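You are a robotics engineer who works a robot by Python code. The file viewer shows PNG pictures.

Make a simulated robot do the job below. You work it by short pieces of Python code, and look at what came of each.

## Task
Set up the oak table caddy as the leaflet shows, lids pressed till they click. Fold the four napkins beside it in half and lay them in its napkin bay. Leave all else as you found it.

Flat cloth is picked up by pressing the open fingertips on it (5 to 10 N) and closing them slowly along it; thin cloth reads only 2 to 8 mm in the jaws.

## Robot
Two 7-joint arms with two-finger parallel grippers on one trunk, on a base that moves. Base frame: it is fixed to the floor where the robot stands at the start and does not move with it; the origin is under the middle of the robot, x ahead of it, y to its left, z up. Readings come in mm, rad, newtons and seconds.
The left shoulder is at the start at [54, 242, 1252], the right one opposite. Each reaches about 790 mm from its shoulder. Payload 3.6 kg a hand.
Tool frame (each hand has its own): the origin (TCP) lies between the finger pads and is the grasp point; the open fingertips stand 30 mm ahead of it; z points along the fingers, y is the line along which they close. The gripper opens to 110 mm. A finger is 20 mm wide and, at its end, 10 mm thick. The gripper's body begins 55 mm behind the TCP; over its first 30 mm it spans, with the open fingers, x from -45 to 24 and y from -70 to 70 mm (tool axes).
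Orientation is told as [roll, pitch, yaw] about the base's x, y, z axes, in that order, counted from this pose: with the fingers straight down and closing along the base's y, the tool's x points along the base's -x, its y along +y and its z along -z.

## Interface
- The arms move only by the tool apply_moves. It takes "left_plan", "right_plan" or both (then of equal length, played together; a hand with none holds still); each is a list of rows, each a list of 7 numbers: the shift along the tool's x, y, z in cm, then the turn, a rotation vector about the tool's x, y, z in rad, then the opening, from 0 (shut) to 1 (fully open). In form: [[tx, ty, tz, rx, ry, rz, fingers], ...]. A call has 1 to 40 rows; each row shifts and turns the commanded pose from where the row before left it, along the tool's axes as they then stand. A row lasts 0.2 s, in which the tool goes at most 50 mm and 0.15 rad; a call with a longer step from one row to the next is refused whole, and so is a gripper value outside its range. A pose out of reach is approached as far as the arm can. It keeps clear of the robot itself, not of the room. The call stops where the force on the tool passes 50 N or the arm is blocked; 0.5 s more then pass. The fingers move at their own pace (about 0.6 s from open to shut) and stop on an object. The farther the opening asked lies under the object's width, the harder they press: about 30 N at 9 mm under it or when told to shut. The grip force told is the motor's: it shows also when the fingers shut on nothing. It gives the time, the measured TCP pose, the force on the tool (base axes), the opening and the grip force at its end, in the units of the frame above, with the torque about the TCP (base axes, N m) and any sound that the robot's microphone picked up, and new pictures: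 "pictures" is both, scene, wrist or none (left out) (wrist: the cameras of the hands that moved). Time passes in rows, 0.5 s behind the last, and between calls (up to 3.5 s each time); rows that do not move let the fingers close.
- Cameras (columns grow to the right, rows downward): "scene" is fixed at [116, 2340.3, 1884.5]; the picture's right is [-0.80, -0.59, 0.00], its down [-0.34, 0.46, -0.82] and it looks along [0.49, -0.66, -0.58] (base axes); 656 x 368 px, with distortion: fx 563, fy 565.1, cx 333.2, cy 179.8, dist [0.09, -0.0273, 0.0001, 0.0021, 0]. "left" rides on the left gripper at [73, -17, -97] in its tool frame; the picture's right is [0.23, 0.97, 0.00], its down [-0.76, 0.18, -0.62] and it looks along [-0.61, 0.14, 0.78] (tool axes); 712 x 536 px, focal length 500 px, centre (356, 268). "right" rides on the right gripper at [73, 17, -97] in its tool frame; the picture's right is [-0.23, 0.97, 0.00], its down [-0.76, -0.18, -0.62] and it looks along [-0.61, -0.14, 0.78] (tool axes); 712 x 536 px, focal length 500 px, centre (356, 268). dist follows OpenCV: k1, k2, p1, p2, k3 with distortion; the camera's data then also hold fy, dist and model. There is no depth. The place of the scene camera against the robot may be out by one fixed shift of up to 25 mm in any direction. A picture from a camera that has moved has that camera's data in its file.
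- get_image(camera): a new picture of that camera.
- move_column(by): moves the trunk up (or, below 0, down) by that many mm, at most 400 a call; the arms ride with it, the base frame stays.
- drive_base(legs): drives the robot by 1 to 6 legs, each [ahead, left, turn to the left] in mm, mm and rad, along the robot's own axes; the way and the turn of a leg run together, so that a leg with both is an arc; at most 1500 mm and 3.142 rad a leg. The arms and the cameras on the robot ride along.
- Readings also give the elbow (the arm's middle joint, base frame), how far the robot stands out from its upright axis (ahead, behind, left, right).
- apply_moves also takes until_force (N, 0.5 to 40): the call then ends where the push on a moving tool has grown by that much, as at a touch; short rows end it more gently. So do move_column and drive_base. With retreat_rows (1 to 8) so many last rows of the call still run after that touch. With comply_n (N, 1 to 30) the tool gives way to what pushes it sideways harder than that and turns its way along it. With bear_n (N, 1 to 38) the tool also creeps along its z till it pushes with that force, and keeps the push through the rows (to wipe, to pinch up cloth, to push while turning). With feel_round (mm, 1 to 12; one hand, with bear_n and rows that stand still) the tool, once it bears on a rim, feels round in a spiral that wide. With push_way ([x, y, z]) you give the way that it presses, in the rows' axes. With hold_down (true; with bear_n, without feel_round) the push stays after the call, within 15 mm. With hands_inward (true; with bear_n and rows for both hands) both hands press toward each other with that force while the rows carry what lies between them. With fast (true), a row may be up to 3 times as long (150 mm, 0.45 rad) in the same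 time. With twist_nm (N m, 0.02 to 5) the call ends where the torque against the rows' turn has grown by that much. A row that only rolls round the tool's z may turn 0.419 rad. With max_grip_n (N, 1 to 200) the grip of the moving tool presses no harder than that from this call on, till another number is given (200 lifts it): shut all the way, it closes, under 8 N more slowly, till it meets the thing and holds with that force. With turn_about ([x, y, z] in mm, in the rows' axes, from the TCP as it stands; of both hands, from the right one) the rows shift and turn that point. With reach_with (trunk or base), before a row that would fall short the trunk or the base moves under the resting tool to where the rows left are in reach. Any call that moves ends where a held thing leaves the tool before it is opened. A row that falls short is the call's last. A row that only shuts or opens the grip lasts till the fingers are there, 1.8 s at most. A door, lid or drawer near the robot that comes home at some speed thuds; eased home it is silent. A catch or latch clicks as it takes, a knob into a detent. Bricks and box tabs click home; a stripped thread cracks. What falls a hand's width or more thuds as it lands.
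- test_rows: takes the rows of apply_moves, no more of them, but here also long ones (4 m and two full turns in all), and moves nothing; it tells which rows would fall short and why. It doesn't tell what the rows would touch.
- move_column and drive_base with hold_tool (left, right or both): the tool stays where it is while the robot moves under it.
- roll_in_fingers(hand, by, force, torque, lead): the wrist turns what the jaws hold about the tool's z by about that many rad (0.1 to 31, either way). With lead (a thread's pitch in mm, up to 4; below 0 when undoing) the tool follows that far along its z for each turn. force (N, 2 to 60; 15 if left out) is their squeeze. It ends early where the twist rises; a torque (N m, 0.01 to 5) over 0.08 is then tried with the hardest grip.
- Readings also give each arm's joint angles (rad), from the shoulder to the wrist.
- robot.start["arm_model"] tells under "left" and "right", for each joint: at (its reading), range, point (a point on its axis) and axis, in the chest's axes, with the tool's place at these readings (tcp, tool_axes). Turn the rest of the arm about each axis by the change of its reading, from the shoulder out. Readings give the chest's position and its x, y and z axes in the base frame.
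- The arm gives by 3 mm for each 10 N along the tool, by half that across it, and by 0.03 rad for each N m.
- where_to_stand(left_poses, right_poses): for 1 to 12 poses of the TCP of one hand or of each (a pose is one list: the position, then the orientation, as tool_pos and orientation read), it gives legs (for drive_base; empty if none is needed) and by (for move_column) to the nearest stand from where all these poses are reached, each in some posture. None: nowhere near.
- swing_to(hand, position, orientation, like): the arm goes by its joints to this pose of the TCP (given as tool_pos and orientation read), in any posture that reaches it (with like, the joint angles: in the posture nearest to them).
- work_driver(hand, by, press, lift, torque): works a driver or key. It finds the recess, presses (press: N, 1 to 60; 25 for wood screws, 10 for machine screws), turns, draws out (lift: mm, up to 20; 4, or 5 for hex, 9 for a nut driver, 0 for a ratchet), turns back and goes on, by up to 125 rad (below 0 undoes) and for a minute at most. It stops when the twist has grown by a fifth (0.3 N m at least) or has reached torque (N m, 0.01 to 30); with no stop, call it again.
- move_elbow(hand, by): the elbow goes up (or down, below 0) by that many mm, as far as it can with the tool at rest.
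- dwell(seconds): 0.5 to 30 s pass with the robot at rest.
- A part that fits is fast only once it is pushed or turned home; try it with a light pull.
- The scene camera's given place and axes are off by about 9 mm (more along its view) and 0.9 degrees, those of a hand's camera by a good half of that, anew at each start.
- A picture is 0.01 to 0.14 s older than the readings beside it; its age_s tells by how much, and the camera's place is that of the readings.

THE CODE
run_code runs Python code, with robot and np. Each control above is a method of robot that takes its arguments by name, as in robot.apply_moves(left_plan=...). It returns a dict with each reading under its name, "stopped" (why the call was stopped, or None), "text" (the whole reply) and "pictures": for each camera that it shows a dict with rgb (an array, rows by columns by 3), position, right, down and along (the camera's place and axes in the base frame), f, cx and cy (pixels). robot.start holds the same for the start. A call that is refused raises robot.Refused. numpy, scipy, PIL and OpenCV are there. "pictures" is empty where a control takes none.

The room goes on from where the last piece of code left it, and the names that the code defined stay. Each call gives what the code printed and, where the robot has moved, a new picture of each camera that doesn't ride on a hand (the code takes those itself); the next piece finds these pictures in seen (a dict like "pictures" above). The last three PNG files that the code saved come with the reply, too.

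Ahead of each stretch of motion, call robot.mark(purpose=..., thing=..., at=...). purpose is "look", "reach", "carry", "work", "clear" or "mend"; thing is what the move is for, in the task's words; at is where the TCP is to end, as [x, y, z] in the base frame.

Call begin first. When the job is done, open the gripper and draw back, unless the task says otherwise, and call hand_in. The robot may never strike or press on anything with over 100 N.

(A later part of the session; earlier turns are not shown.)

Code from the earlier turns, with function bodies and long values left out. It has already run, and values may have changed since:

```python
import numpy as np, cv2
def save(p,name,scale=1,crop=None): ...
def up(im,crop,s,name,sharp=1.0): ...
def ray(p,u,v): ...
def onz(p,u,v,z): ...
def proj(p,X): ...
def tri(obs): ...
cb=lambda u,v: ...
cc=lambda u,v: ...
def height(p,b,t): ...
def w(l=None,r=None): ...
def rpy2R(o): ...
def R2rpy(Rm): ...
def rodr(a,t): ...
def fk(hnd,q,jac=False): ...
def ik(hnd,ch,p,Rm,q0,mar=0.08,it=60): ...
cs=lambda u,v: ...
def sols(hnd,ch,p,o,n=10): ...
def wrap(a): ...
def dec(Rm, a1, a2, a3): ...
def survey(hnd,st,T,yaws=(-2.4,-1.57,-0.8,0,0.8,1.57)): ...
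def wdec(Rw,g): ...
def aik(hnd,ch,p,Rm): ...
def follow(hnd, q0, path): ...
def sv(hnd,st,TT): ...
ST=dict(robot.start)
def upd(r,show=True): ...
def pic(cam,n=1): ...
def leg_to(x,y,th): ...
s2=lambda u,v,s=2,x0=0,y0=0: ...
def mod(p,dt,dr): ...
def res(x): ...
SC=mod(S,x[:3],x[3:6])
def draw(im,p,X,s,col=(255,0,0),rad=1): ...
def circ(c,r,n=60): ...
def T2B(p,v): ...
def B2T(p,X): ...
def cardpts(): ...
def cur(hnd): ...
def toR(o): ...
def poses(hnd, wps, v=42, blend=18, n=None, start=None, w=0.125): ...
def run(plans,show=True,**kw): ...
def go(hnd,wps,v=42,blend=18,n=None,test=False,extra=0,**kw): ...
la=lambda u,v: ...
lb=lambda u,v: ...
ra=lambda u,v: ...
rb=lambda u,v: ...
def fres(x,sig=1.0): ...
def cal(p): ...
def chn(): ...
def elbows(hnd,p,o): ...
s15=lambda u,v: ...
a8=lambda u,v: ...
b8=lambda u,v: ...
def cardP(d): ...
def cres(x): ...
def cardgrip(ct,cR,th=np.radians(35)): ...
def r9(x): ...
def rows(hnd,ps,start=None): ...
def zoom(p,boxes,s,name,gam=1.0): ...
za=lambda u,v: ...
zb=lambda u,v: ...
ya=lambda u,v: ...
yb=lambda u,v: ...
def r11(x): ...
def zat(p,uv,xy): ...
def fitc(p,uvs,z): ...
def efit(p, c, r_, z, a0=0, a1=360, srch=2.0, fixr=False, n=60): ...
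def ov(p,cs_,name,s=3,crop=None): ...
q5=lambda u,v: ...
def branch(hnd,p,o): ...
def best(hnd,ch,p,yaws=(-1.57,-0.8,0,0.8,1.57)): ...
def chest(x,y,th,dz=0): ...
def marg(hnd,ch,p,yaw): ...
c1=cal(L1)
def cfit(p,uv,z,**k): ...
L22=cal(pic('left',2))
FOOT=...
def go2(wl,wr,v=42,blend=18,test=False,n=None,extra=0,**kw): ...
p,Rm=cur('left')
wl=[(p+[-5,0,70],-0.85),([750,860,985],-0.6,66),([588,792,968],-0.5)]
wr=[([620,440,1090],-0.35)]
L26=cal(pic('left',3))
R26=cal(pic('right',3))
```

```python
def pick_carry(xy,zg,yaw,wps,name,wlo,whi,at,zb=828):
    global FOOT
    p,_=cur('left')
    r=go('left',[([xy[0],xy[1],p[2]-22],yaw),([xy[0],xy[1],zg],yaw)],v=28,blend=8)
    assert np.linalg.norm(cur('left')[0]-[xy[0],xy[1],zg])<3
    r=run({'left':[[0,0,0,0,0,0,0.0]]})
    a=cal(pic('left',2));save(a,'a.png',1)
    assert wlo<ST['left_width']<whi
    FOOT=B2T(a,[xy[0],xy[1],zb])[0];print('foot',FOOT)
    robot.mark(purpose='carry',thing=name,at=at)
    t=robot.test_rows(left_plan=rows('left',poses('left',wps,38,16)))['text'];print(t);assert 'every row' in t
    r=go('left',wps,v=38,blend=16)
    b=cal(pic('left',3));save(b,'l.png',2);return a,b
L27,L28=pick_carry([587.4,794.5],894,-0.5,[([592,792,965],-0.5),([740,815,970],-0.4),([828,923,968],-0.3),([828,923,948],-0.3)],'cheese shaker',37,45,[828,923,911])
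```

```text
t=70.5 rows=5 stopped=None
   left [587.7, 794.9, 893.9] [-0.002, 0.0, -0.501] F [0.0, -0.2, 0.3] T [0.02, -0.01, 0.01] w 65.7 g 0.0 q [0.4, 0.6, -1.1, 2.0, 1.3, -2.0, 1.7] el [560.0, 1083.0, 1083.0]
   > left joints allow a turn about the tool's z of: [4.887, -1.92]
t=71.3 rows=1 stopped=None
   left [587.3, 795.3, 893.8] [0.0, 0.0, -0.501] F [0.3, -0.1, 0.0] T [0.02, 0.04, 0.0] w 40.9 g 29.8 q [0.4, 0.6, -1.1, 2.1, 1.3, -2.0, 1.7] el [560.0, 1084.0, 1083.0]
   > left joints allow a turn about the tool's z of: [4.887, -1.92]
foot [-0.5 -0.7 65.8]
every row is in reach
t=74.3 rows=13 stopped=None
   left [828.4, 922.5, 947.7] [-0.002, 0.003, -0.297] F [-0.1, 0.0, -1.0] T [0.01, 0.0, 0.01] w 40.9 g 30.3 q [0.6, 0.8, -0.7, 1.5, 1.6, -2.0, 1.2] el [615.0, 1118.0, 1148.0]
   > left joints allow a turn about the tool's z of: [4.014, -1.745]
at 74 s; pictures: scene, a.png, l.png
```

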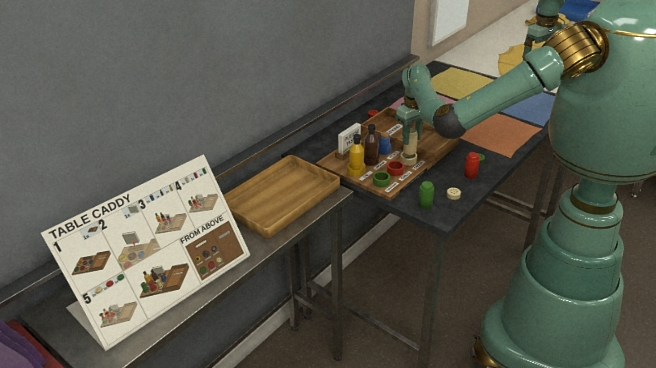

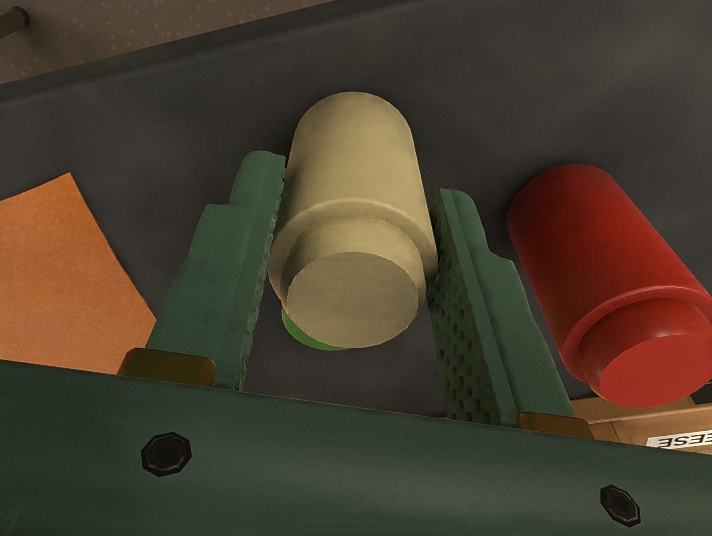

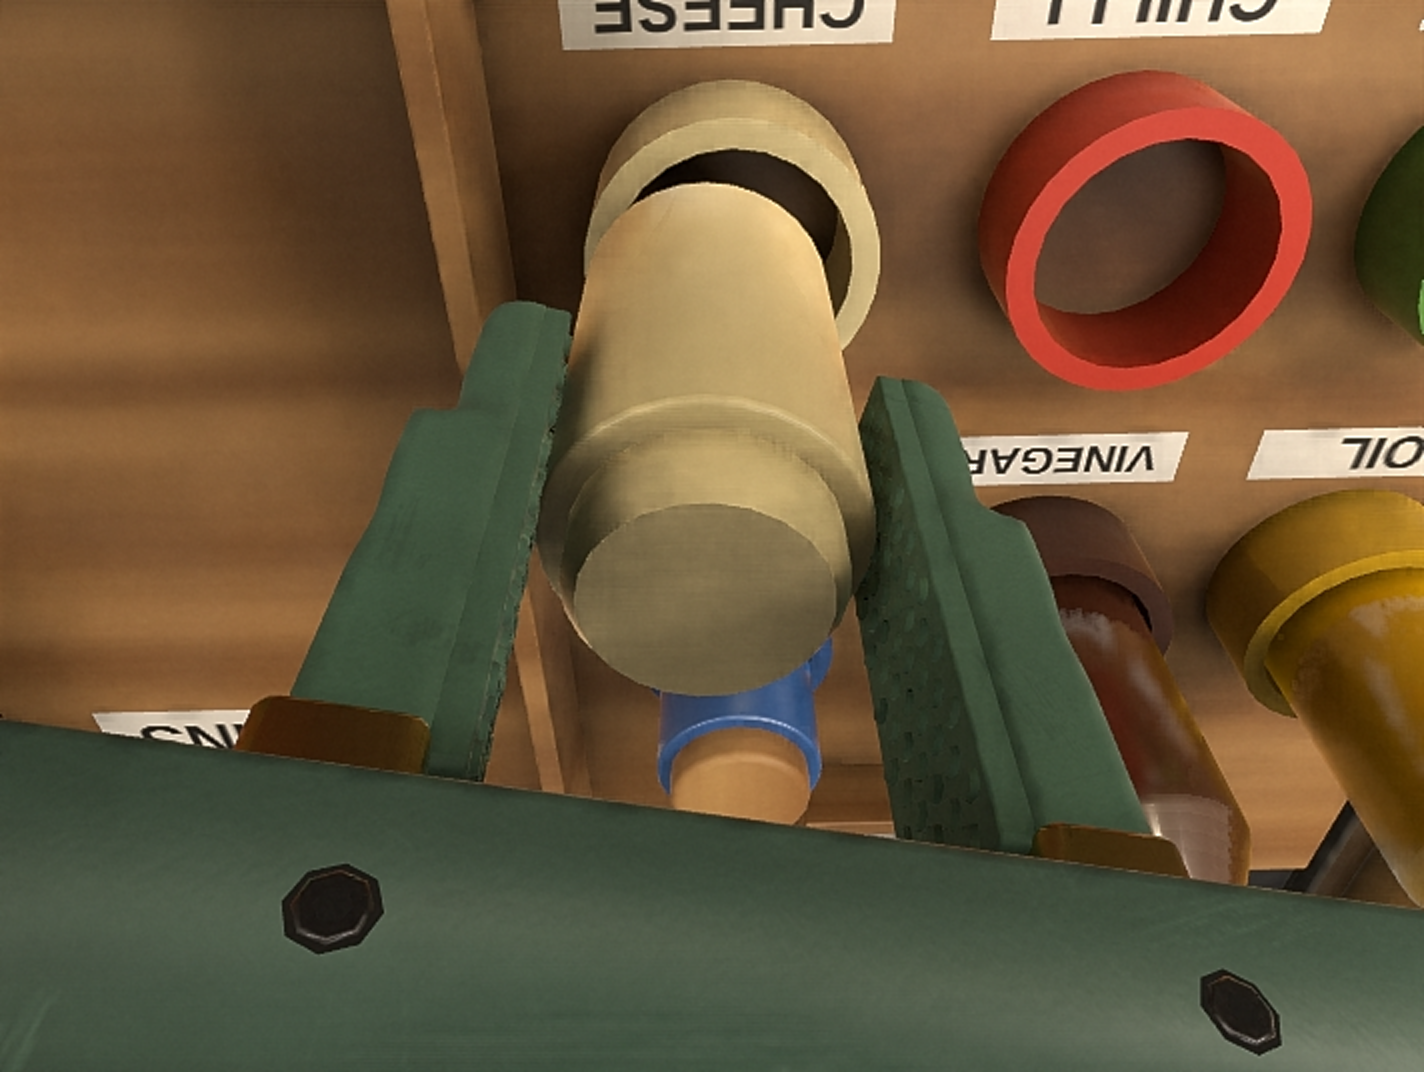

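```python
for z in (868,871,874):
    print(z,'outer',cfit(L28,[(584,265),(630,165),(735,117),(835,160),(880,255),(865,318),(845,346)],z),'inner',cfit(L28,[(636,200),(680,162),(735,149),(810,175),(851,255),(838,310)],z))
    print('   red',cfit(L28,[(1006,290),(1060,170),(1195,108),(1290,145),(1312,210),(1250,335),(1125,390),(1040,365)],z))
print('floor',[cfit(L28,[(608,160),(660,100),(735,80),(805,100),(850,155)],z) for z in (843,846)])
F=T2B(L28,FOOT)[0];print(F)
for dz in (0,3): print(cfit(L28,[(592,255),(635,203),(705,182),(775,203),(820,255)],F[2]+dz),cfit(L28,[(574,600),(610,530),(705,503),(800,532),(836,600),(800,668),(705,696),(612,668)],F[2]+79+dz))
```

```text
868 outer (array([830.7, 926.1, 868. ]), 27.68, 0.08) inner (array([830.6, 926.2, 868. ]), 22.21, 0.05)
   red (array([ 834.8, 1005.1,  868. ]), 27.5, 0.05)
871 outer (array([829.4, 926.1, 871. ]), 27.21, 0.07) inner (array([829.3, 926.2, 871. ]), 21.84, 0.05)
   red (array([ 833.4, 1003.8,  871. ]), 27.03, 0.05)
874 outer (array([828.1, 926.1, 874. ]), 26.74, 0.07) inner (array([828. , 926.3, 874. ]), 21.46, 0.05)
   red (array([ 832. , 1002.4,  874. ]), 26.57, 0.05)
floor [(array([831. , 925.9, 843. ]), 27.79, 0.05), (array([829.8, 925.9, 846. ]), 27.37, 0.04)]
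[828.4 921.7 881.9]
(array([830.2, 921.3, 881.9]), 21.36, 0.05) (array([830.6, 921.2, 960.9]), 15.01, 0.09)
(array([828.8, 921.4, 884.9]), 20.97, 0.05) (array([827.8, 921.4, 963.9]), 14.48, 0.09)
at 74 s; pictures: none, as the robot has not moved
```

```python
def seat(dx,dy,depth=44):
    p,Rm=cur('left')
    r=go('left',[(p+[dx,dy,-7],Rm),(p+[dx,dy,-depth],Rm)],v=8,blend=2,until_force=5)
    f=cur('left')[0]+cur('left')[1]@FOOT;print('foot',f);return f
f=seat(0.8,4.7)
if f[2]<850:
    p,Rm=cur('left');POS={'cream':f}
    robot.mark(purpose='clear',thing='cheese shaker',at=(p+[0,0,65]).round().tolist())
    r=run({'left':[[0,0,0,0,0,0,62/110]]},show=False)
    robot.mark(purpose='reach',thing='chilli shaker',at=[635,865,894])
    r=go('left',[(p+[-3,0,68],-0.3),([720,890,982],-0.35),([634,864,965],-0.4)],v=40,blend=14)
    L29=cal(pic('left',3));save(L29,'l.png',2)
```

```text
t=76.7 rows=8 stopped=stopped in row 7 (left hand): the force on the tool changed by as much as was asked; the commanded pose now lies on the row's line, as far along as the tool got
   left [829.1, 928.0, 914.7] [-0.002, 0.002, -0.297] F [-0.3, -0.1, -1.0] T [0.03, -0.03, 0.0] w 40.9 g 30.4 q [0.6, 0.7, -0.7, 1.5, 1.5, -1.8, 1.1] el [609.0, 1113.0, 1137.0]
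   > left joints allow a turn about the tool's z of: [4.014, -1.92]
   > stopped in row 7 (left hand): the force on the tool changed by as much as was asked; the commanded pose now lies on the row's line, as far along as the tool got
foot [829.2 927.1 848.9]
t=79.4 rows=9 stopped=None
   left [633.9, 864.3, 965.7] [-0.003, -0.005, -0.403] F [-0.2, 0.2, 0.0] T [-0.02, -0.03, 0.01] w 62.0 g 0.2 q [0.5, 0.8, -0.9, 2.2, 1.6, -2.1, 1.8] el [580.0, 1149.0, 1137.0]
   > left joints allow a turn about the tool's z of: [4.712, -1.222]
at 79 s; pictures: scene, l.png
```

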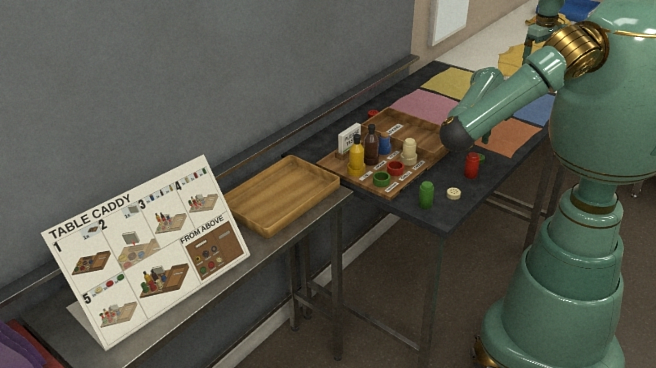

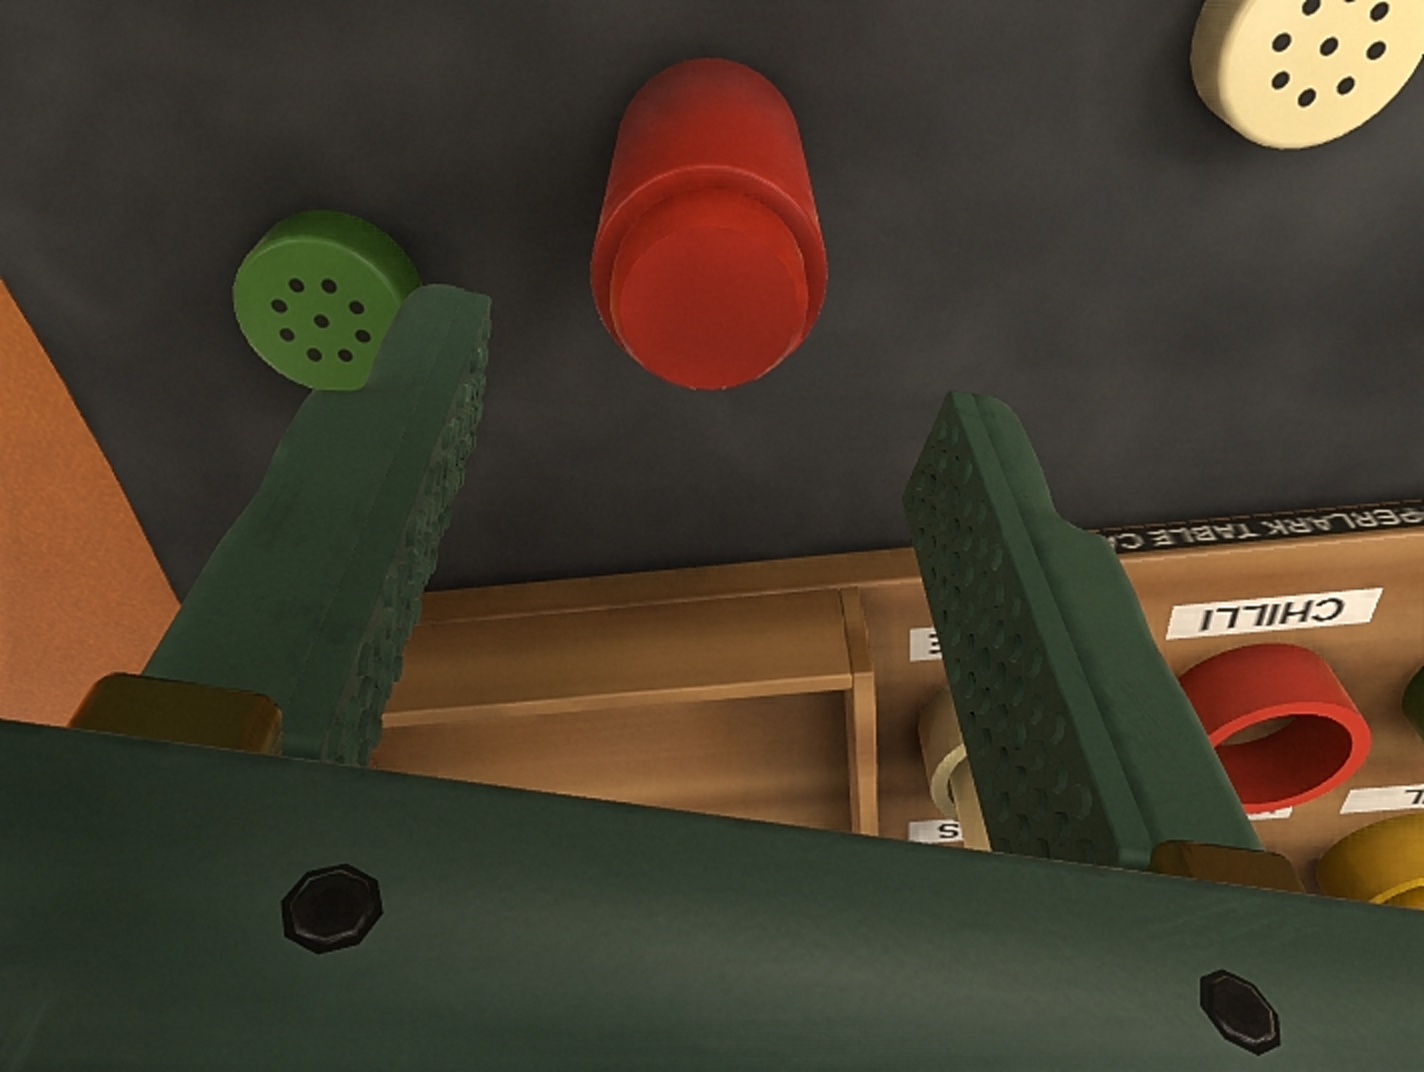

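```python
b=cfit(L29,[(620,125),(650,78),(710,57),(768,78),(797,122)],828.5);s_=cfit(L29,[(607,330),(591,275),(628,197),(710,165),(793,197),(828,275),(812,330)],895.5);print(b,s_)
print('glid',tri([(L29,*s2(321,321)),(L26,*s2(681.5,433))]),'clid',tri([(L29,*s2(1328.5,46)),(L22,*s15(151.5,459))]))
xy=(b[0][:2]+s_[0][:2])/2;assert np.linalg.norm(xy-[635,865])<4
L30,L31=pick_carry(xy,894,-0.4,[([640,870,962],-0.4),([760,990,965],-0.33),([834,1005,962],-0.3),([834,1005,948],-0.3)],'chilli shaker',37,45,[834,1005,914])
```

```text
(array([634.3, 863.2, 828.5]), 21.3, 0.04) (array([634.5, 863.3, 895.5]), 21.05, 0.17)
glid (array([649.4, 767.1, 846.2]), [0.4, 0.4]) clid (array([631.3, 991.6, 844.6]), [1.4, 1.4])
t=80.8 rows=5 stopped=None
   left [634.8, 863.7, 893.8] [0.0, 0.002, -0.403] F [0.2, -0.2, 0.2] T [0.02, 0.02, 0.0] w 62.0 g 0.1 q [0.3, 0.8, -0.9, 2.1, 1.3, -1.9, 1.6] el [553.0, 1140.0, 1109.0]
   > left joints allow a turn about the tool's z of: [4.712, -1.92]
t=81.8 rows=1 stopped=None
   left [634.7, 864.1, 893.5] [0.0, 0.003, -0.403] F [0.3, 0.0, 0.0] T [0.0, 0.04, 0.0] w 40.9 g 29.7 q [0.3, 0.8, -0.9, 2.1, 1.3, -1.9, 1.6] el [553.0, 1141.0, 1109.0]
   > left joints allow a turn about the tool's z of: [4.712, -1.92]
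foot [-0.2 -0.9 65.5]
every row is in reach
t=84.5 rows=11 stopped=None
   left [832.8, 1005.0, 948.0] [0.004, -0.002, -0.3] F [-0.3, 0.0, -0.7] T [0.0, -0.04, 0.0] w 40.9 g 30.5 q [0.6, 0.9, -0.7, 1.5, 1.6, -1.8, 1.0] el [596.0, 1168.0, 1172.0]
   > left joints allow a turn about the tool's z of: [3.84, -1.92]
at 84 s; pictures: scene, a.png, l.png
```

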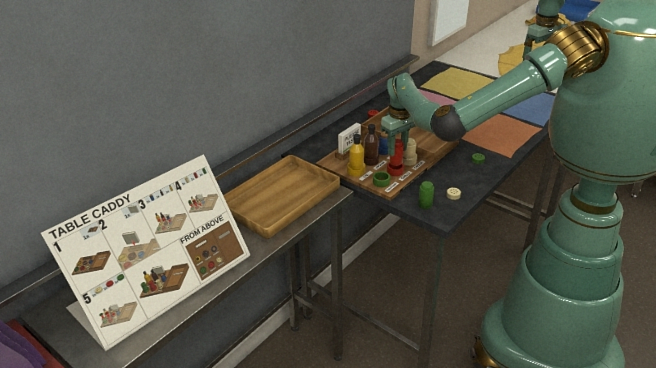

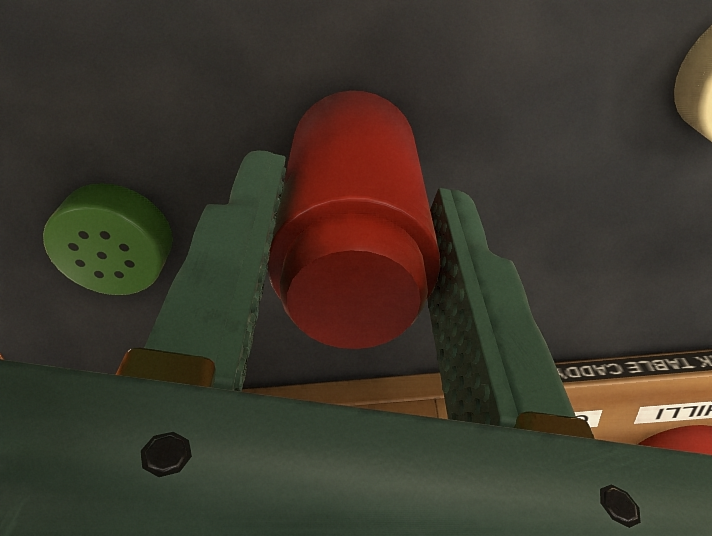

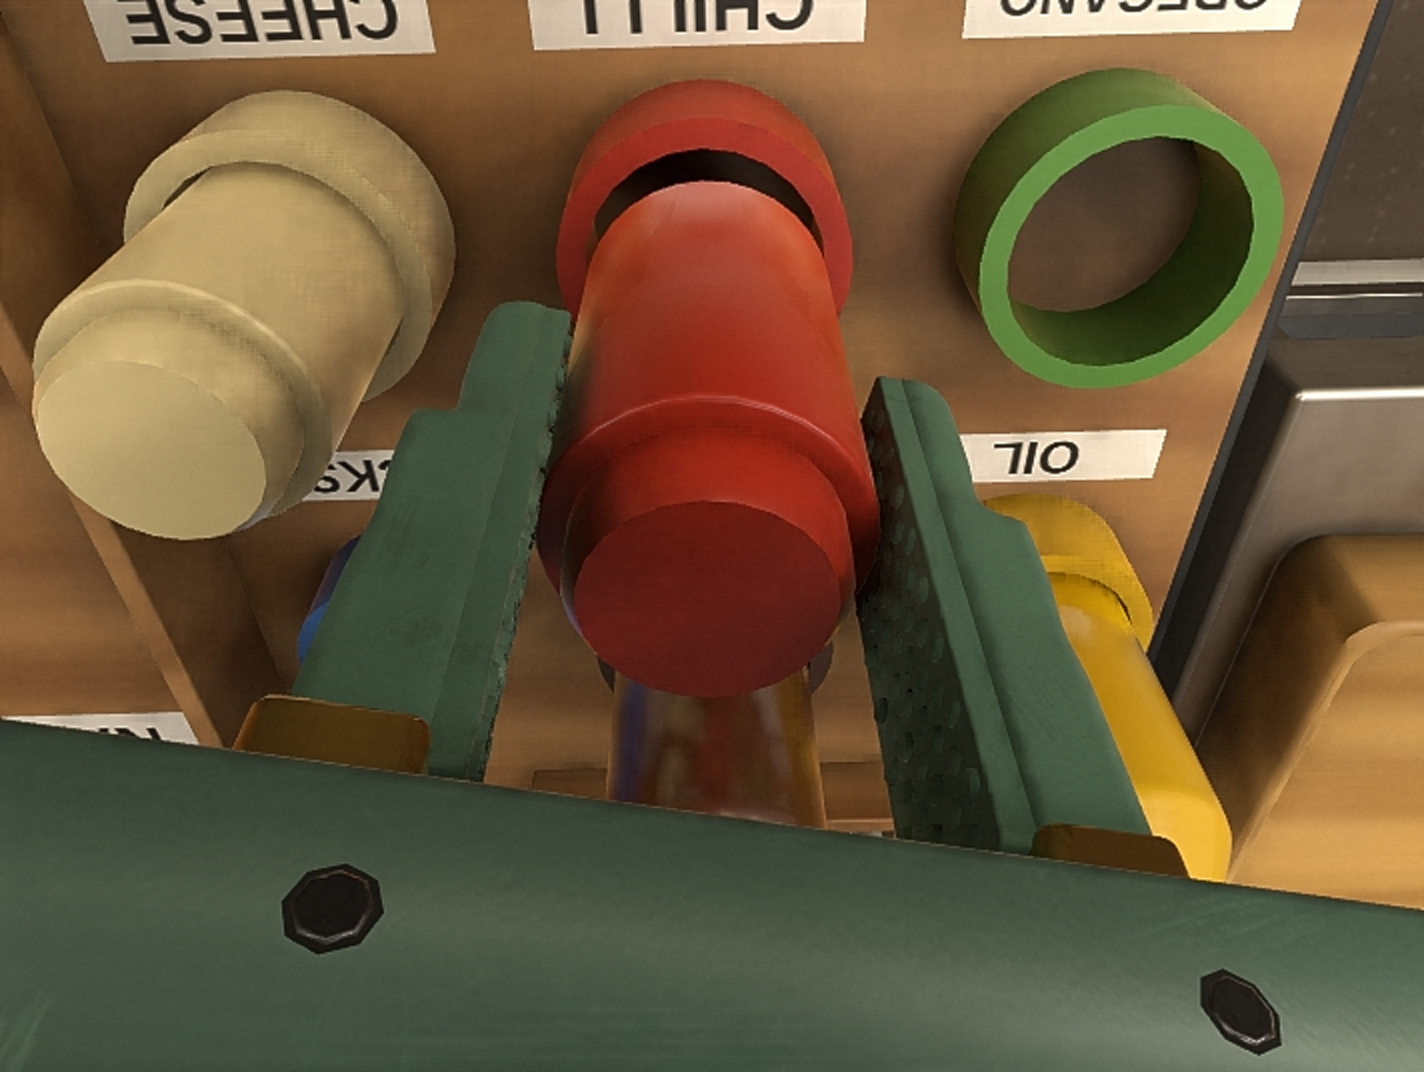

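```python
ri=cfit(L31,[(596,222),(635,172),(705,149),(775,175),(818,235)],870);ro=cfit(L31,[(564,300),(556,250),(605,155),(705,117),(805,160),(852,255),(842,308)],870)
F=T2B(L31,FOOT)[0];ft=cfit(L31,[(598,250),(640,200),(707,180),(775,202),(818,255)],F[2]+2);print(ri,ro,F,ft)
gr=cfit(L31,[(979,290),(1030,170),(1165,105),(1262,142),(1283,205),(1222,333),(1100,388),(1012,360)],870);print('green ring',gr)
for z in (924,927): print('cheese top',cfit(L31,[(34,415),(60,372),(120,359),(220,400),(266,475),(245,522),(185,539),(85,500)],z))
d=ro[0][:2]-ft[0][:2];print(d);assert np.linalg.norm(d)<3
f=seat(*d)
if f[2]<851:
    p,Rm=cur('left');POS['red']=f
    robot.mark(purpose='clear',thing='chilli shaker',at=(p+[0,0,65]).round().tolist())
    r=run({'left':[[0,0,0,0,0,0,60/110]]},show=False)
    robot.mark(purpose='reach',thing='oregano shaker',at=[681,1087,894])
    r=go('left',[(p+[-3,0,66],-0.3),([750,1050,978],-0.33),([680,1087,965],-0.35)],v=40,blend=14)
    L32=cal(pic('left',3));save(L32,'l.png',2)
```

```text
(array([ 834.6, 1004. ,  870. ]), 22.1, 0.05) (array([ 834.7, 1003.9,  870. ]), 27.42, 0.09) [ 833.  1004.3  882.5] (array([ 833.9, 1004.5,  884.5]), 21.13, 0.05)
green ring (array([ 838.6, 1082.1,  870. ]), 27.23, 0.07)
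cheese top (array([832.8, 923.2, 924. ]), 15.72, 0.07)
cheese top (array([830.9, 925.4, 927. ]), 15.33, 0.07)
[ 0.8 -0.5]
t=86.8 rows=8 stopped=stopped in row 8 (left hand): the force on the tool changed by as much as was asked; the commanded pose now lies on the row's line, as far along as the tool got
   left [834.2, 1005.3, 913.9] [0.005, -0.002, -0.298] F [-0.3, -0.1, -0.9] T [0.02, -0.04, 0.0] w 40.9 g 29.8 q [0.5, 0.9, -0.7, 1.4, 1.5, -1.7, 0.9] el [593.0, 1157.0, 1158.0]
   > left joints allow a turn about the tool's z of: [3.84, -2.094]
   > stopped in row 8 (left hand): the force on the tool changed by as much as was asked; the commanded pose now lies on the row's line, as far along as the tool got
foot [ 834.4 1004.7  848.4]
t=89.6 rows=8 stopped=None
   left [680.3, 1087.1, 965.3] [-0.002, 0.0, -0.347] F [0.1, -0.1, -0.1] T [0.01, 0.02, 0.0] w 60.1 g 0.1 q [0.0, 1.6, -0.7, 2.1, 1.5, -1.1, 1.0] el [532.0, 1267.0, 1327.0]
   > left joints allow a turn about the tool's z of: [3.84, -1.92]
at 90 s; pictures: scene, l.png
```

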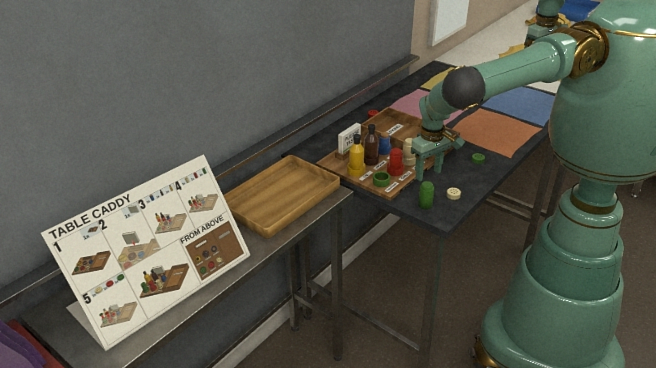

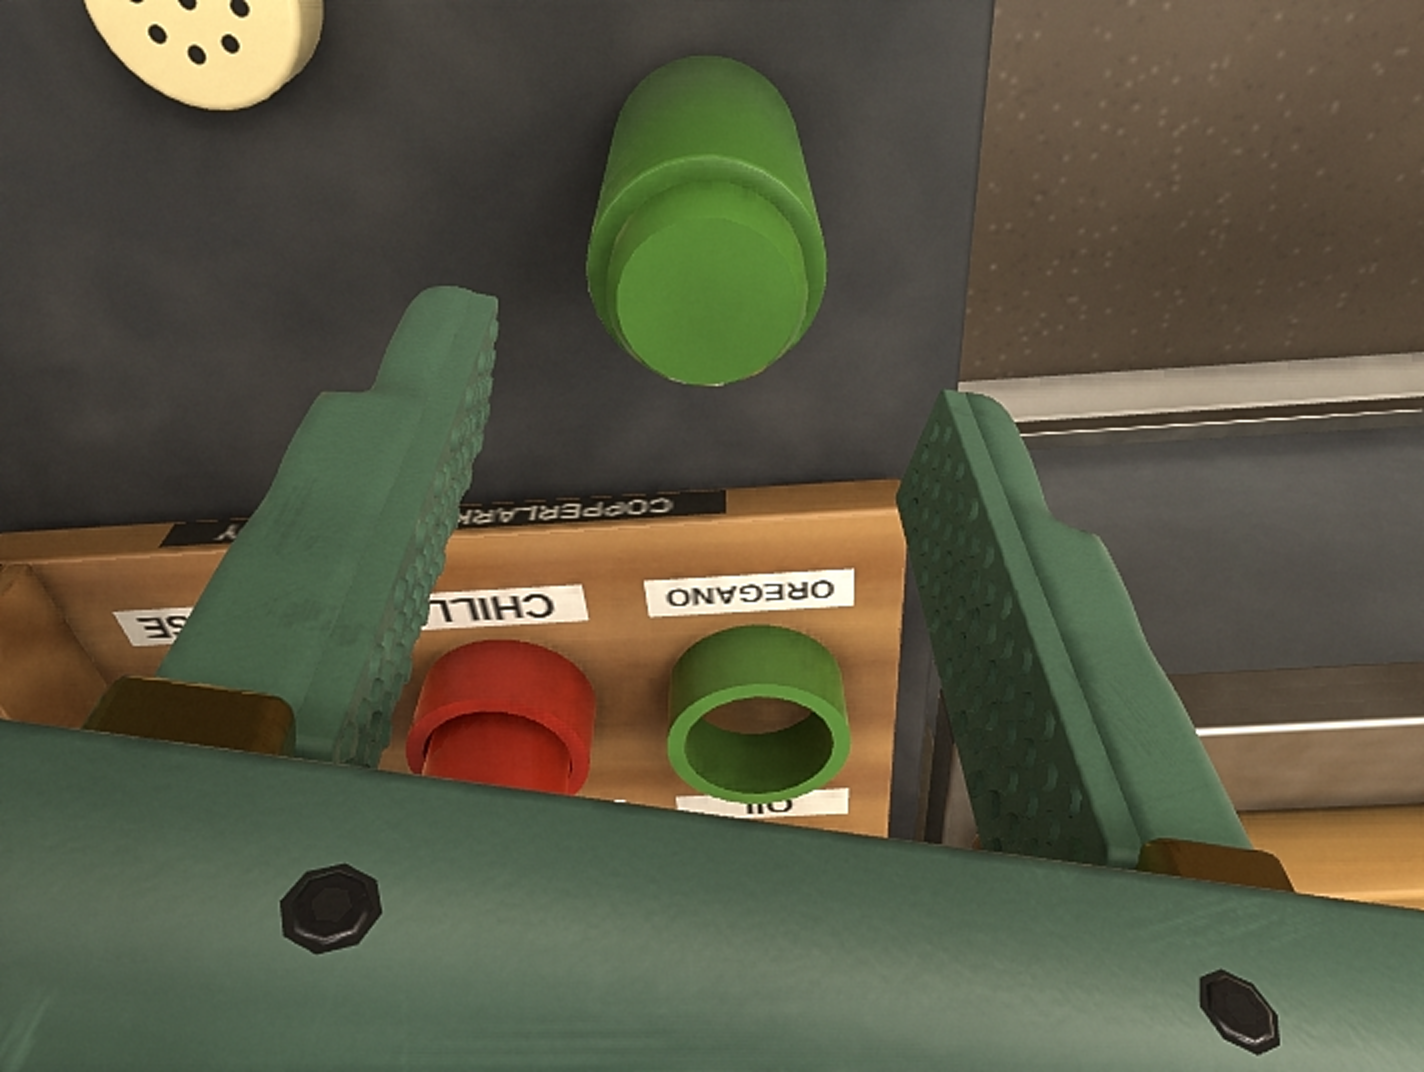

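```python
for z in (828.5,831): 
    b=cfit(L32,[(617,122),(647,76),(707,55),(765,76),(795,120)],z);s_=cfit(L32,[(603,325),(586,268),(625,187),(708,155),(792,187),(827,268),(810,325)],z+67);print(b,s_)
xy=(b[0][:2]+s_[0][:2])/2;assert np.linalg.norm(xy-[681,1087])<5
L33,L34=pick_carry(xy,895,-0.35,[([684,1086,960],-0.35),([838.5,1082,966],-0.3),([838.5,1082,948],-0.3)],'oregano shaker',37,45,[838,1082,914],zb=830)
```

```text
(array([ 679.7, 1086. ,  828.5]), 21.39, 0.05) (array([ 679.5, 1086.2,  895.5]), 21.25, 0.1)
(array([ 678.9, 1086.1,  831. ]), 21.15, 0.05) (array([ 678.4, 1086.4,  898. ]), 20.94, 0.1)
t=90.8 rows=5 stopped=None
   left [678.2, 1086.0, 895.0] [-0.002, 0.003, -0.347] F [0.1, -0.2, -0.1] T [0.04, 0.02, 0.0] w 60.1 g 0.1 q [-0.0, 1.4, -0.7, 2.0, 1.4, -1.2, 0.9] el [524.0, 1260.0, 1258.0]
   > left joints allow a turn about the tool's z of: [3.84, -2.094]
t=92.0 rows=1 stopped=None
   left [678.6, 1086.1, 895.0] [-0.002, 0.003, -0.354] F [-0.4, 0.6, 1.5] T [-0.03, 0.02, -0.01] w 40.9 g 29.5 q [0.0, 1.4, -0.7, 1.9, 1.4, -1.2, 0.9] el [525.0, 1260.0, 1258.0]
   > left joints allow a turn about the tool's z of: [3.84, -2.094]
foot [-0.2  0.3 65. ]
every row is in reach
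t=94.2 rows=9 stopped=None
   left [837.9, 1082.7, 948.1] [0.0, 0.0, -0.304] F [-0.1, 0.0, -0.6] T [0.01, 0.0, 0.0] w 40.9 g 29.6 q [0.5, 1.1, -0.6, 1.5, 1.7, -1.7, 0.7] el [579.0, 1201.0, 1196.0]
   > left joints allow a turn about the tool's z of: [3.665, -2.269]
at 94 s; pictures: scene, a.png, l.png
```

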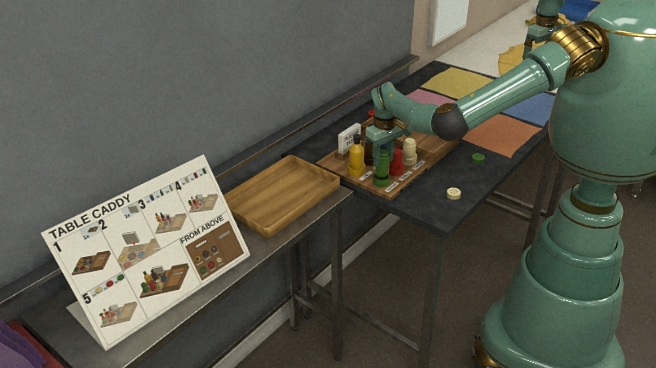

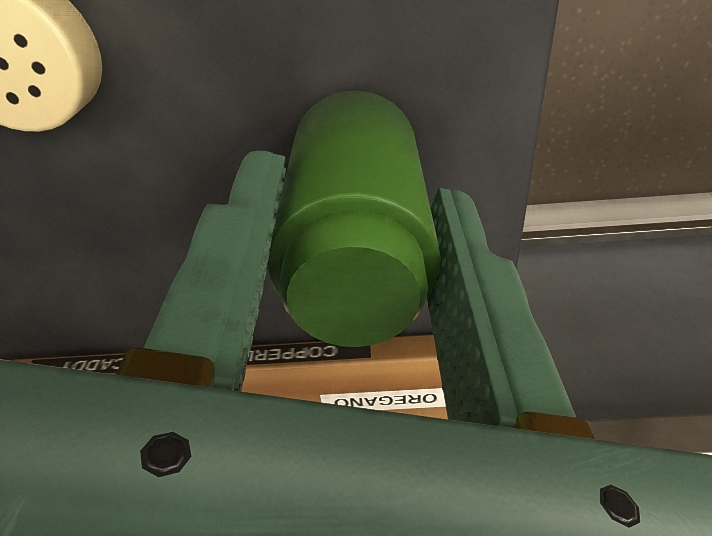

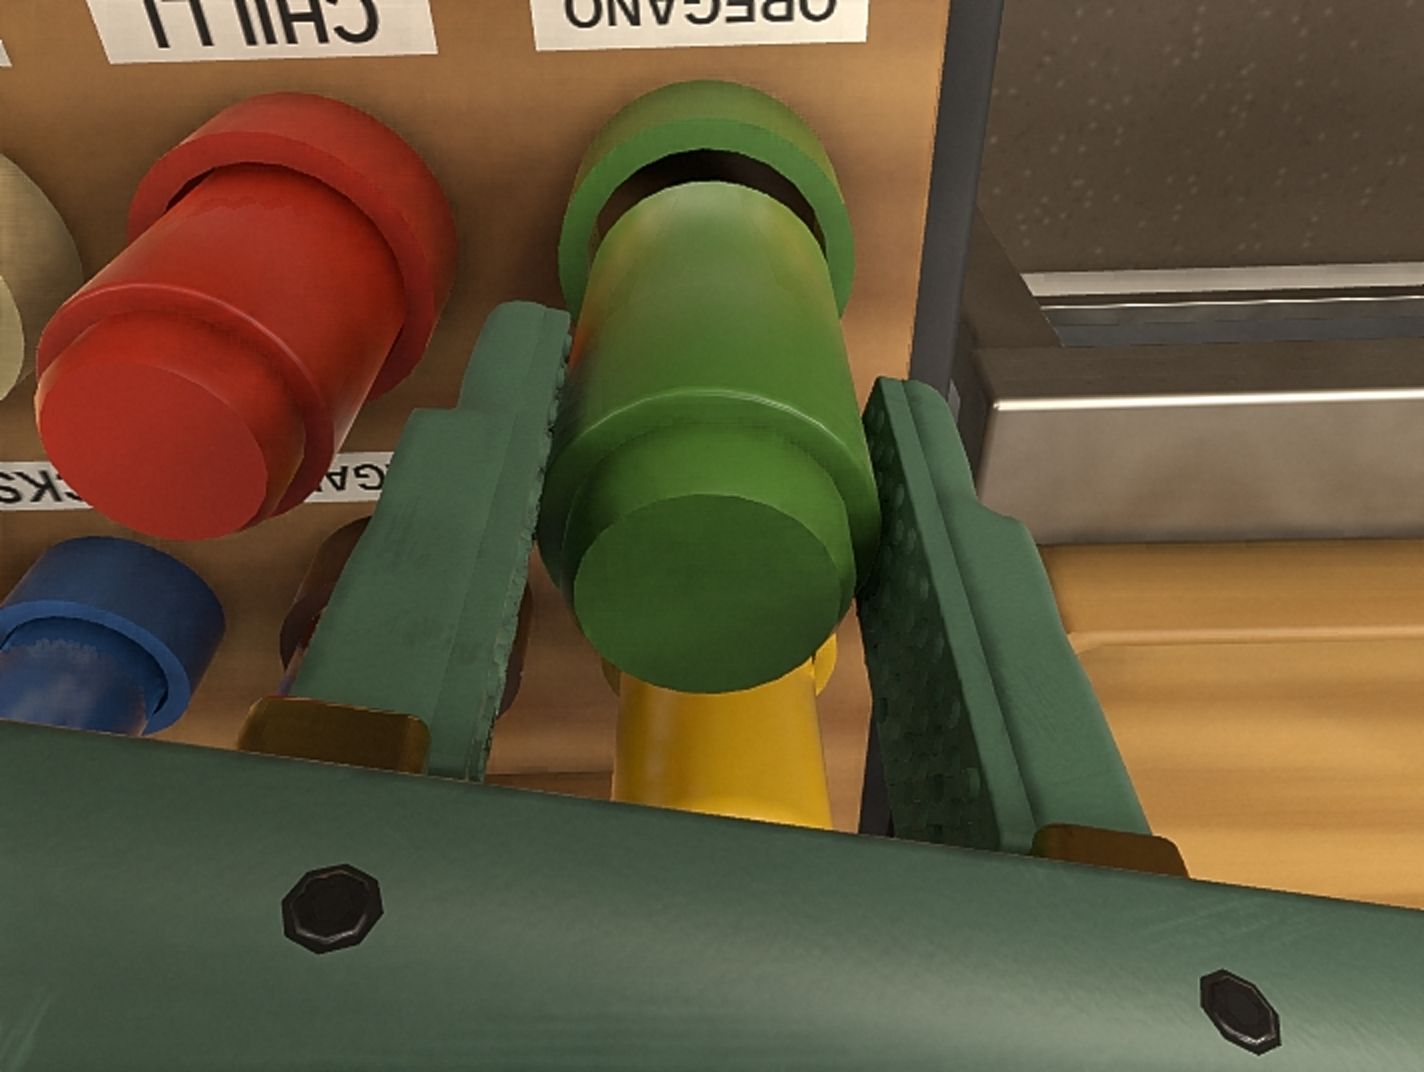

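```python
ri=cfit(L34,[(598,222),(637,172),(707,149),(777,175),(820,235)],870);ro=cfit(L34,[(566,300),(558,250),(607,155),(707,117),(807,160),(855,255),(844,308)],870)
F=T2B(L34,FOOT)[0];ft=cfit(L34,[(598,250),(640,200),(707,181),(775,202),(818,255)],F[2]+1.5);print(ri,ro,F,ft)
d=ro[0][:2]-ft[0][:2];print(d);assert np.linalg.norm(d)<3
f=seat(*d)
if f[2]<851:
    p,Rm=cur('left');POS['green']=f
    robot.mark(purpose='clear',thing='oregano shaker',at=(p+[0,0,62]).round().tolist())
    r=run({'left':[[0,0,0,0,0,0,60/110]]},show=False)
    robot.mark(purpose='reach',thing='cheese lid',at=[631,991,862])
    wps=[(p+[-3,0,64],-0.3),([740,1050,972],-0.3),([630,991,915],-0.3,62)]
    go('left',wps+[([631,991,862],-0.3)],test=True)
    r=go('left',wps,v=40,blend=14)
    L35=cal(pic('left',3));save(L35,'l.png',2)
```

```text
(array([ 839.5, 1081.6,  870. ]), 22.17, 0.05) (array([ 839.5, 1081.5,  870. ]), 27.47, 0.09) [ 838.2 1082.9  883.1] (array([ 838.7, 1082.2,  884.6]), 21.09, 0.05)
[ 0.8 -0.6]
t=96.5 rows=8 stopped=stopped in row 8 (left hand): the force on the tool changed by as much as was asked; the commanded pose now lies on the row's line, as far along as the tool got
   left [839.5, 1081.9, 914.4] [0.0, -0.002, -0.302] F [0.0, 0.0, -0.9] T [-0.01, 0.01, 0.0] w 40.9 g 29.8 q [0.5, 1.0, -0.6, 1.4, 1.6, -1.6, 0.7] el [580.0, 1188.0, 1179.0]
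   > left joints allow a turn about the tool's z of: [3.665, -2.269]
   > stopped in row 8 (left hand): the force on the tool changed by as much as was asked; the commanded pose now lies on the row's line, as far along as the tool got
foot [ 839.9 1082.1  849.4]
every row is in reach
t=99.7 rows=10 stopped=None
   left [628.7, 990.1, 915.7] [0.002, 0.0, -0.295] F [-0.1, 0.1, -0.1] T [0.0, 0.0, 0.0] w 63.0 g 0.0 q [0.1, 1.2, -0.8, 2.2, 1.3, -1.5, 1.4] el [526.0, 1241.0, 1208.0]
   > left joints allow a turn about the tool's z of: [4.363, -1.571]
at 100 s; pictures: scene, l.png
```

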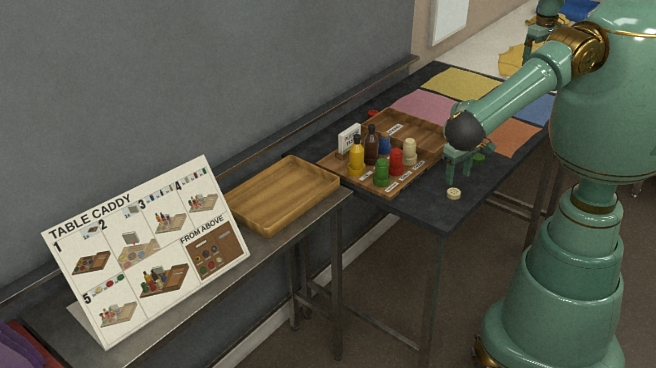

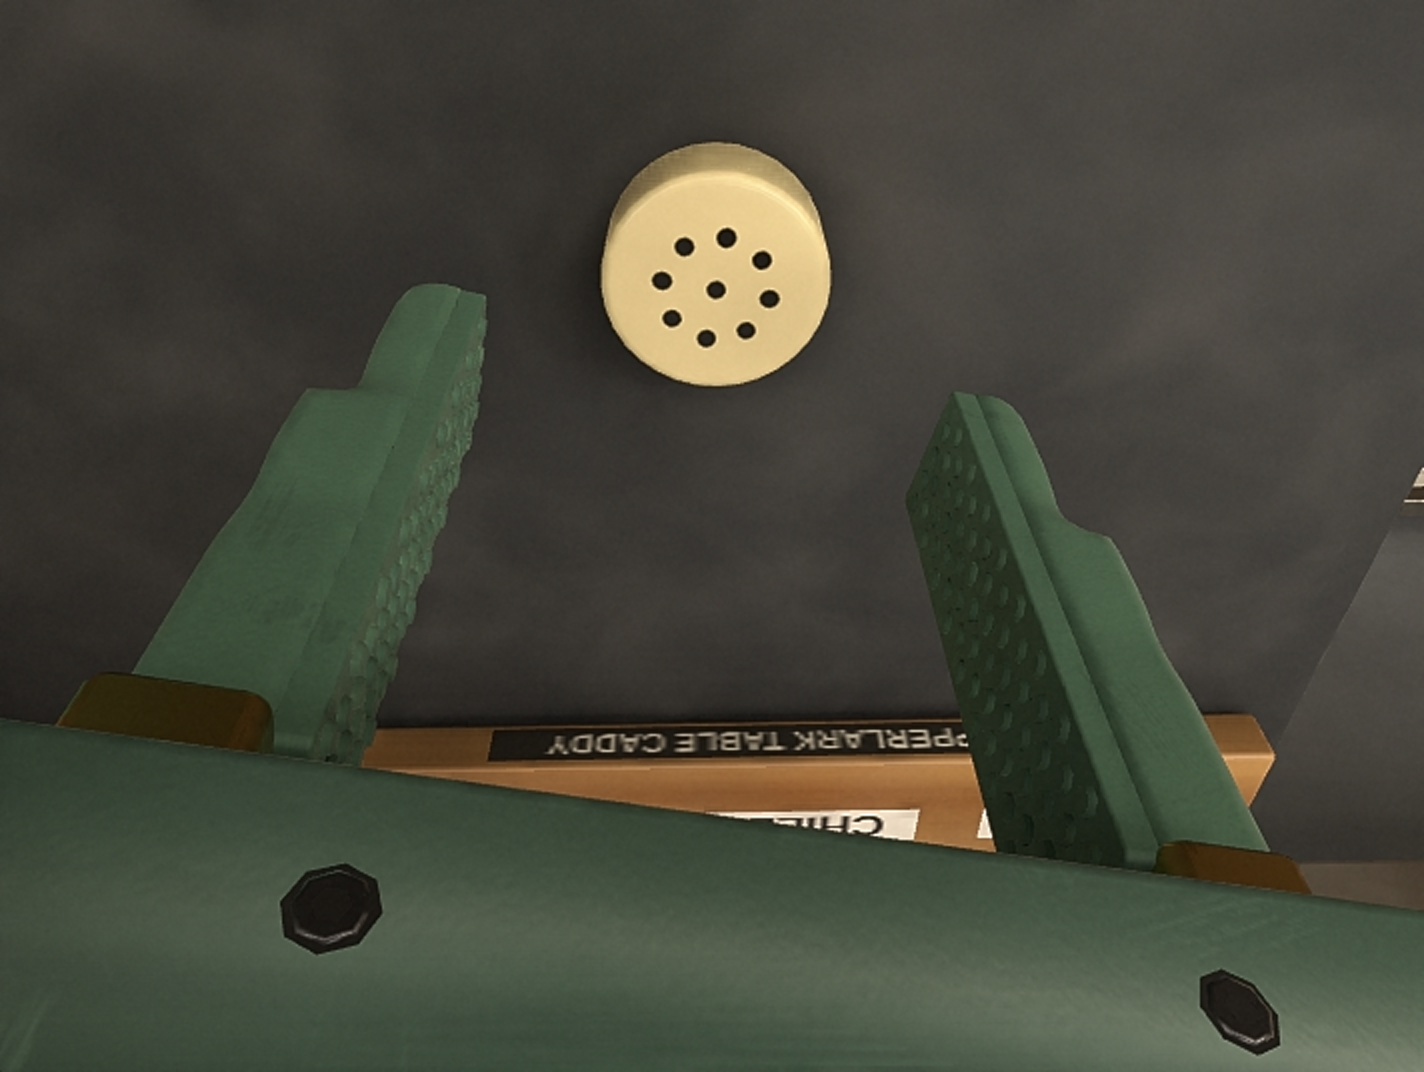

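```python
def hole(p,uv,w_=4):
    u,v=s2(*uv);u0,v0=int(round(u)),int(round(v));im=p['rgb'][v0-w_-2:v0+w_+3,u0-w_-2:u0+w_+3].astype(float).sum(2)
    m=np.clip(np.percentile(im,75)*0.85-im,0,None);yy,xx=np.indices(m.shape);m=m*(np.hypot(xx-w_-2,yy-w_-2)<w_+2.5)
    return (u0-w_-2+(m*xx).sum()/m.sum(),v0-w_-2+(m*yy).sum()/m.sum())
H35=[hole(L35,u) for u in [(716,289),(726,237),(762,260),(769,298),(746,330),(706,338),(672,318),(662,280),(684,246)]]
for z in (827,830,833): print(z,cfit(L35,[(612,215),(650,165),(716,142),(785,165),(818,212)],z))
for z in (842,845,848):
    X=np.array([onz(L35,*u,z) for u in H35]);print(z,X.mean(0),np.linalg.norm(X[1:]-X[0],axis=1).mean().round(2),cfit(L35,[(601,280),(630,355),(716,387),(800,355),(831,280)],z-1))
print(tri([(L35,*H35[0]),(L29,*s2(1328.5,46)),(L22,*s15(151.5,459))]))
```

```text
827 (array([631.6, 990.8, 827. ]), 21.11, 0.05)
830 (array([630.4, 990.9, 830. ]), 20.76, 0.05)
833 (array([629.1, 991. , 833. ]), 20.43, 0.05)
842 [632.3 990.8 842. ] 10.01 (array([632. , 990.8, 841. ]), 21.07, 0.04)
845 [630.9 990.9 845. ] 9.84 (array([630.6, 990.9, 844. ]), 20.7, 0.04)
848 [629.5 991.  848. ] 9.66 (array([629.2, 990.9, 847. ]), 20.34, 0.04)
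(array([631.2, 991.3, 844.6]), [0.5, 1.3, 1.5])
at 100 s; pictures: none, as the robot has not moved
```

```python
def lid_pick(hnd,xy,yaw,zt,zg=862.5):
    p,_=cur(hnd)
    r=go(hnd,[([xy[0],xy[1],p[2]-20],yaw),([xy[0],xy[1],zg],yaw)],v=18,blend=6)
    assert np.linalg.norm(cur(hnd)[0]-[xy[0],xy[1],zg])<3
    r=run({hnd:[[0,0,0,0,0,0,0.0]]})
    a=cal(pic(hnd,2));save(a,'a.png',1.5)
    assert 36<ST[hnd+'_width']<45
    return a
L36=lid_pick('left',[630.8,990.9],-0.3,845)
robot.mark(purpose='carry',thing='cheese lid',at=[830,926,946])
wps=[([640,987,935],-0.3),([760,940,985],-0.3),([828,926,985],-0.3),([829,926,975],-0.3)]
go('left',wps,test=True)
r=go('left',wps,v=36,blend=16)
L37=cal(pic('left',3));save(L37,'l.png',2)
```

```text
t=100.9 rows=5 stopped=None
   left [630.7, 991.0, 861.9] [0.002, 0.0, -0.304] F [-0.1, 0.2, 0.3] T [-0.02, -0.01, 0.0] w 63.0 g 0.1 q [0.1, 1.1, -0.8, 2.0, 1.1, -1.4, 1.3] el [517.0, 1227.0, 1175.0]
   > left joints allow a turn about the tool's z of: [4.363, -2.443]
t=101.9 rows=1 stopped=None
   left [631.6, 991.1, 862.1] [0.002, 0.002, -0.304] F [0.1, 0.1, 0.2] T [-0.01, 0.01, 0.0] w 40.9 g 29.8 q [0.1, 1.1, -0.8, 2.0, 1.2, -1.4, 1.3] el [517.0, 1227.0, 1175.0]
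   > left joints allow a turn about the tool's z of: [4.363, -2.443]
every row is in reach
t=104.7 rows=11 stopped=None
   left [829.6, 927.0, 975.6] [-0.004, -0.002, -0.295] F [-0.2, 0.0, 0.1] T [0.0, -0.03, 0.0] w 40.9 g 30.1 q [0.7, 0.8, -0.8, 1.6, 1.7, -2.0, 1.2] el [621.0, 1130.0, 1167.0]
   > left joints allow a turn about the tool's z of: [4.189, -1.745]
at 105 s; pictures: scene, a.png, l.png
```

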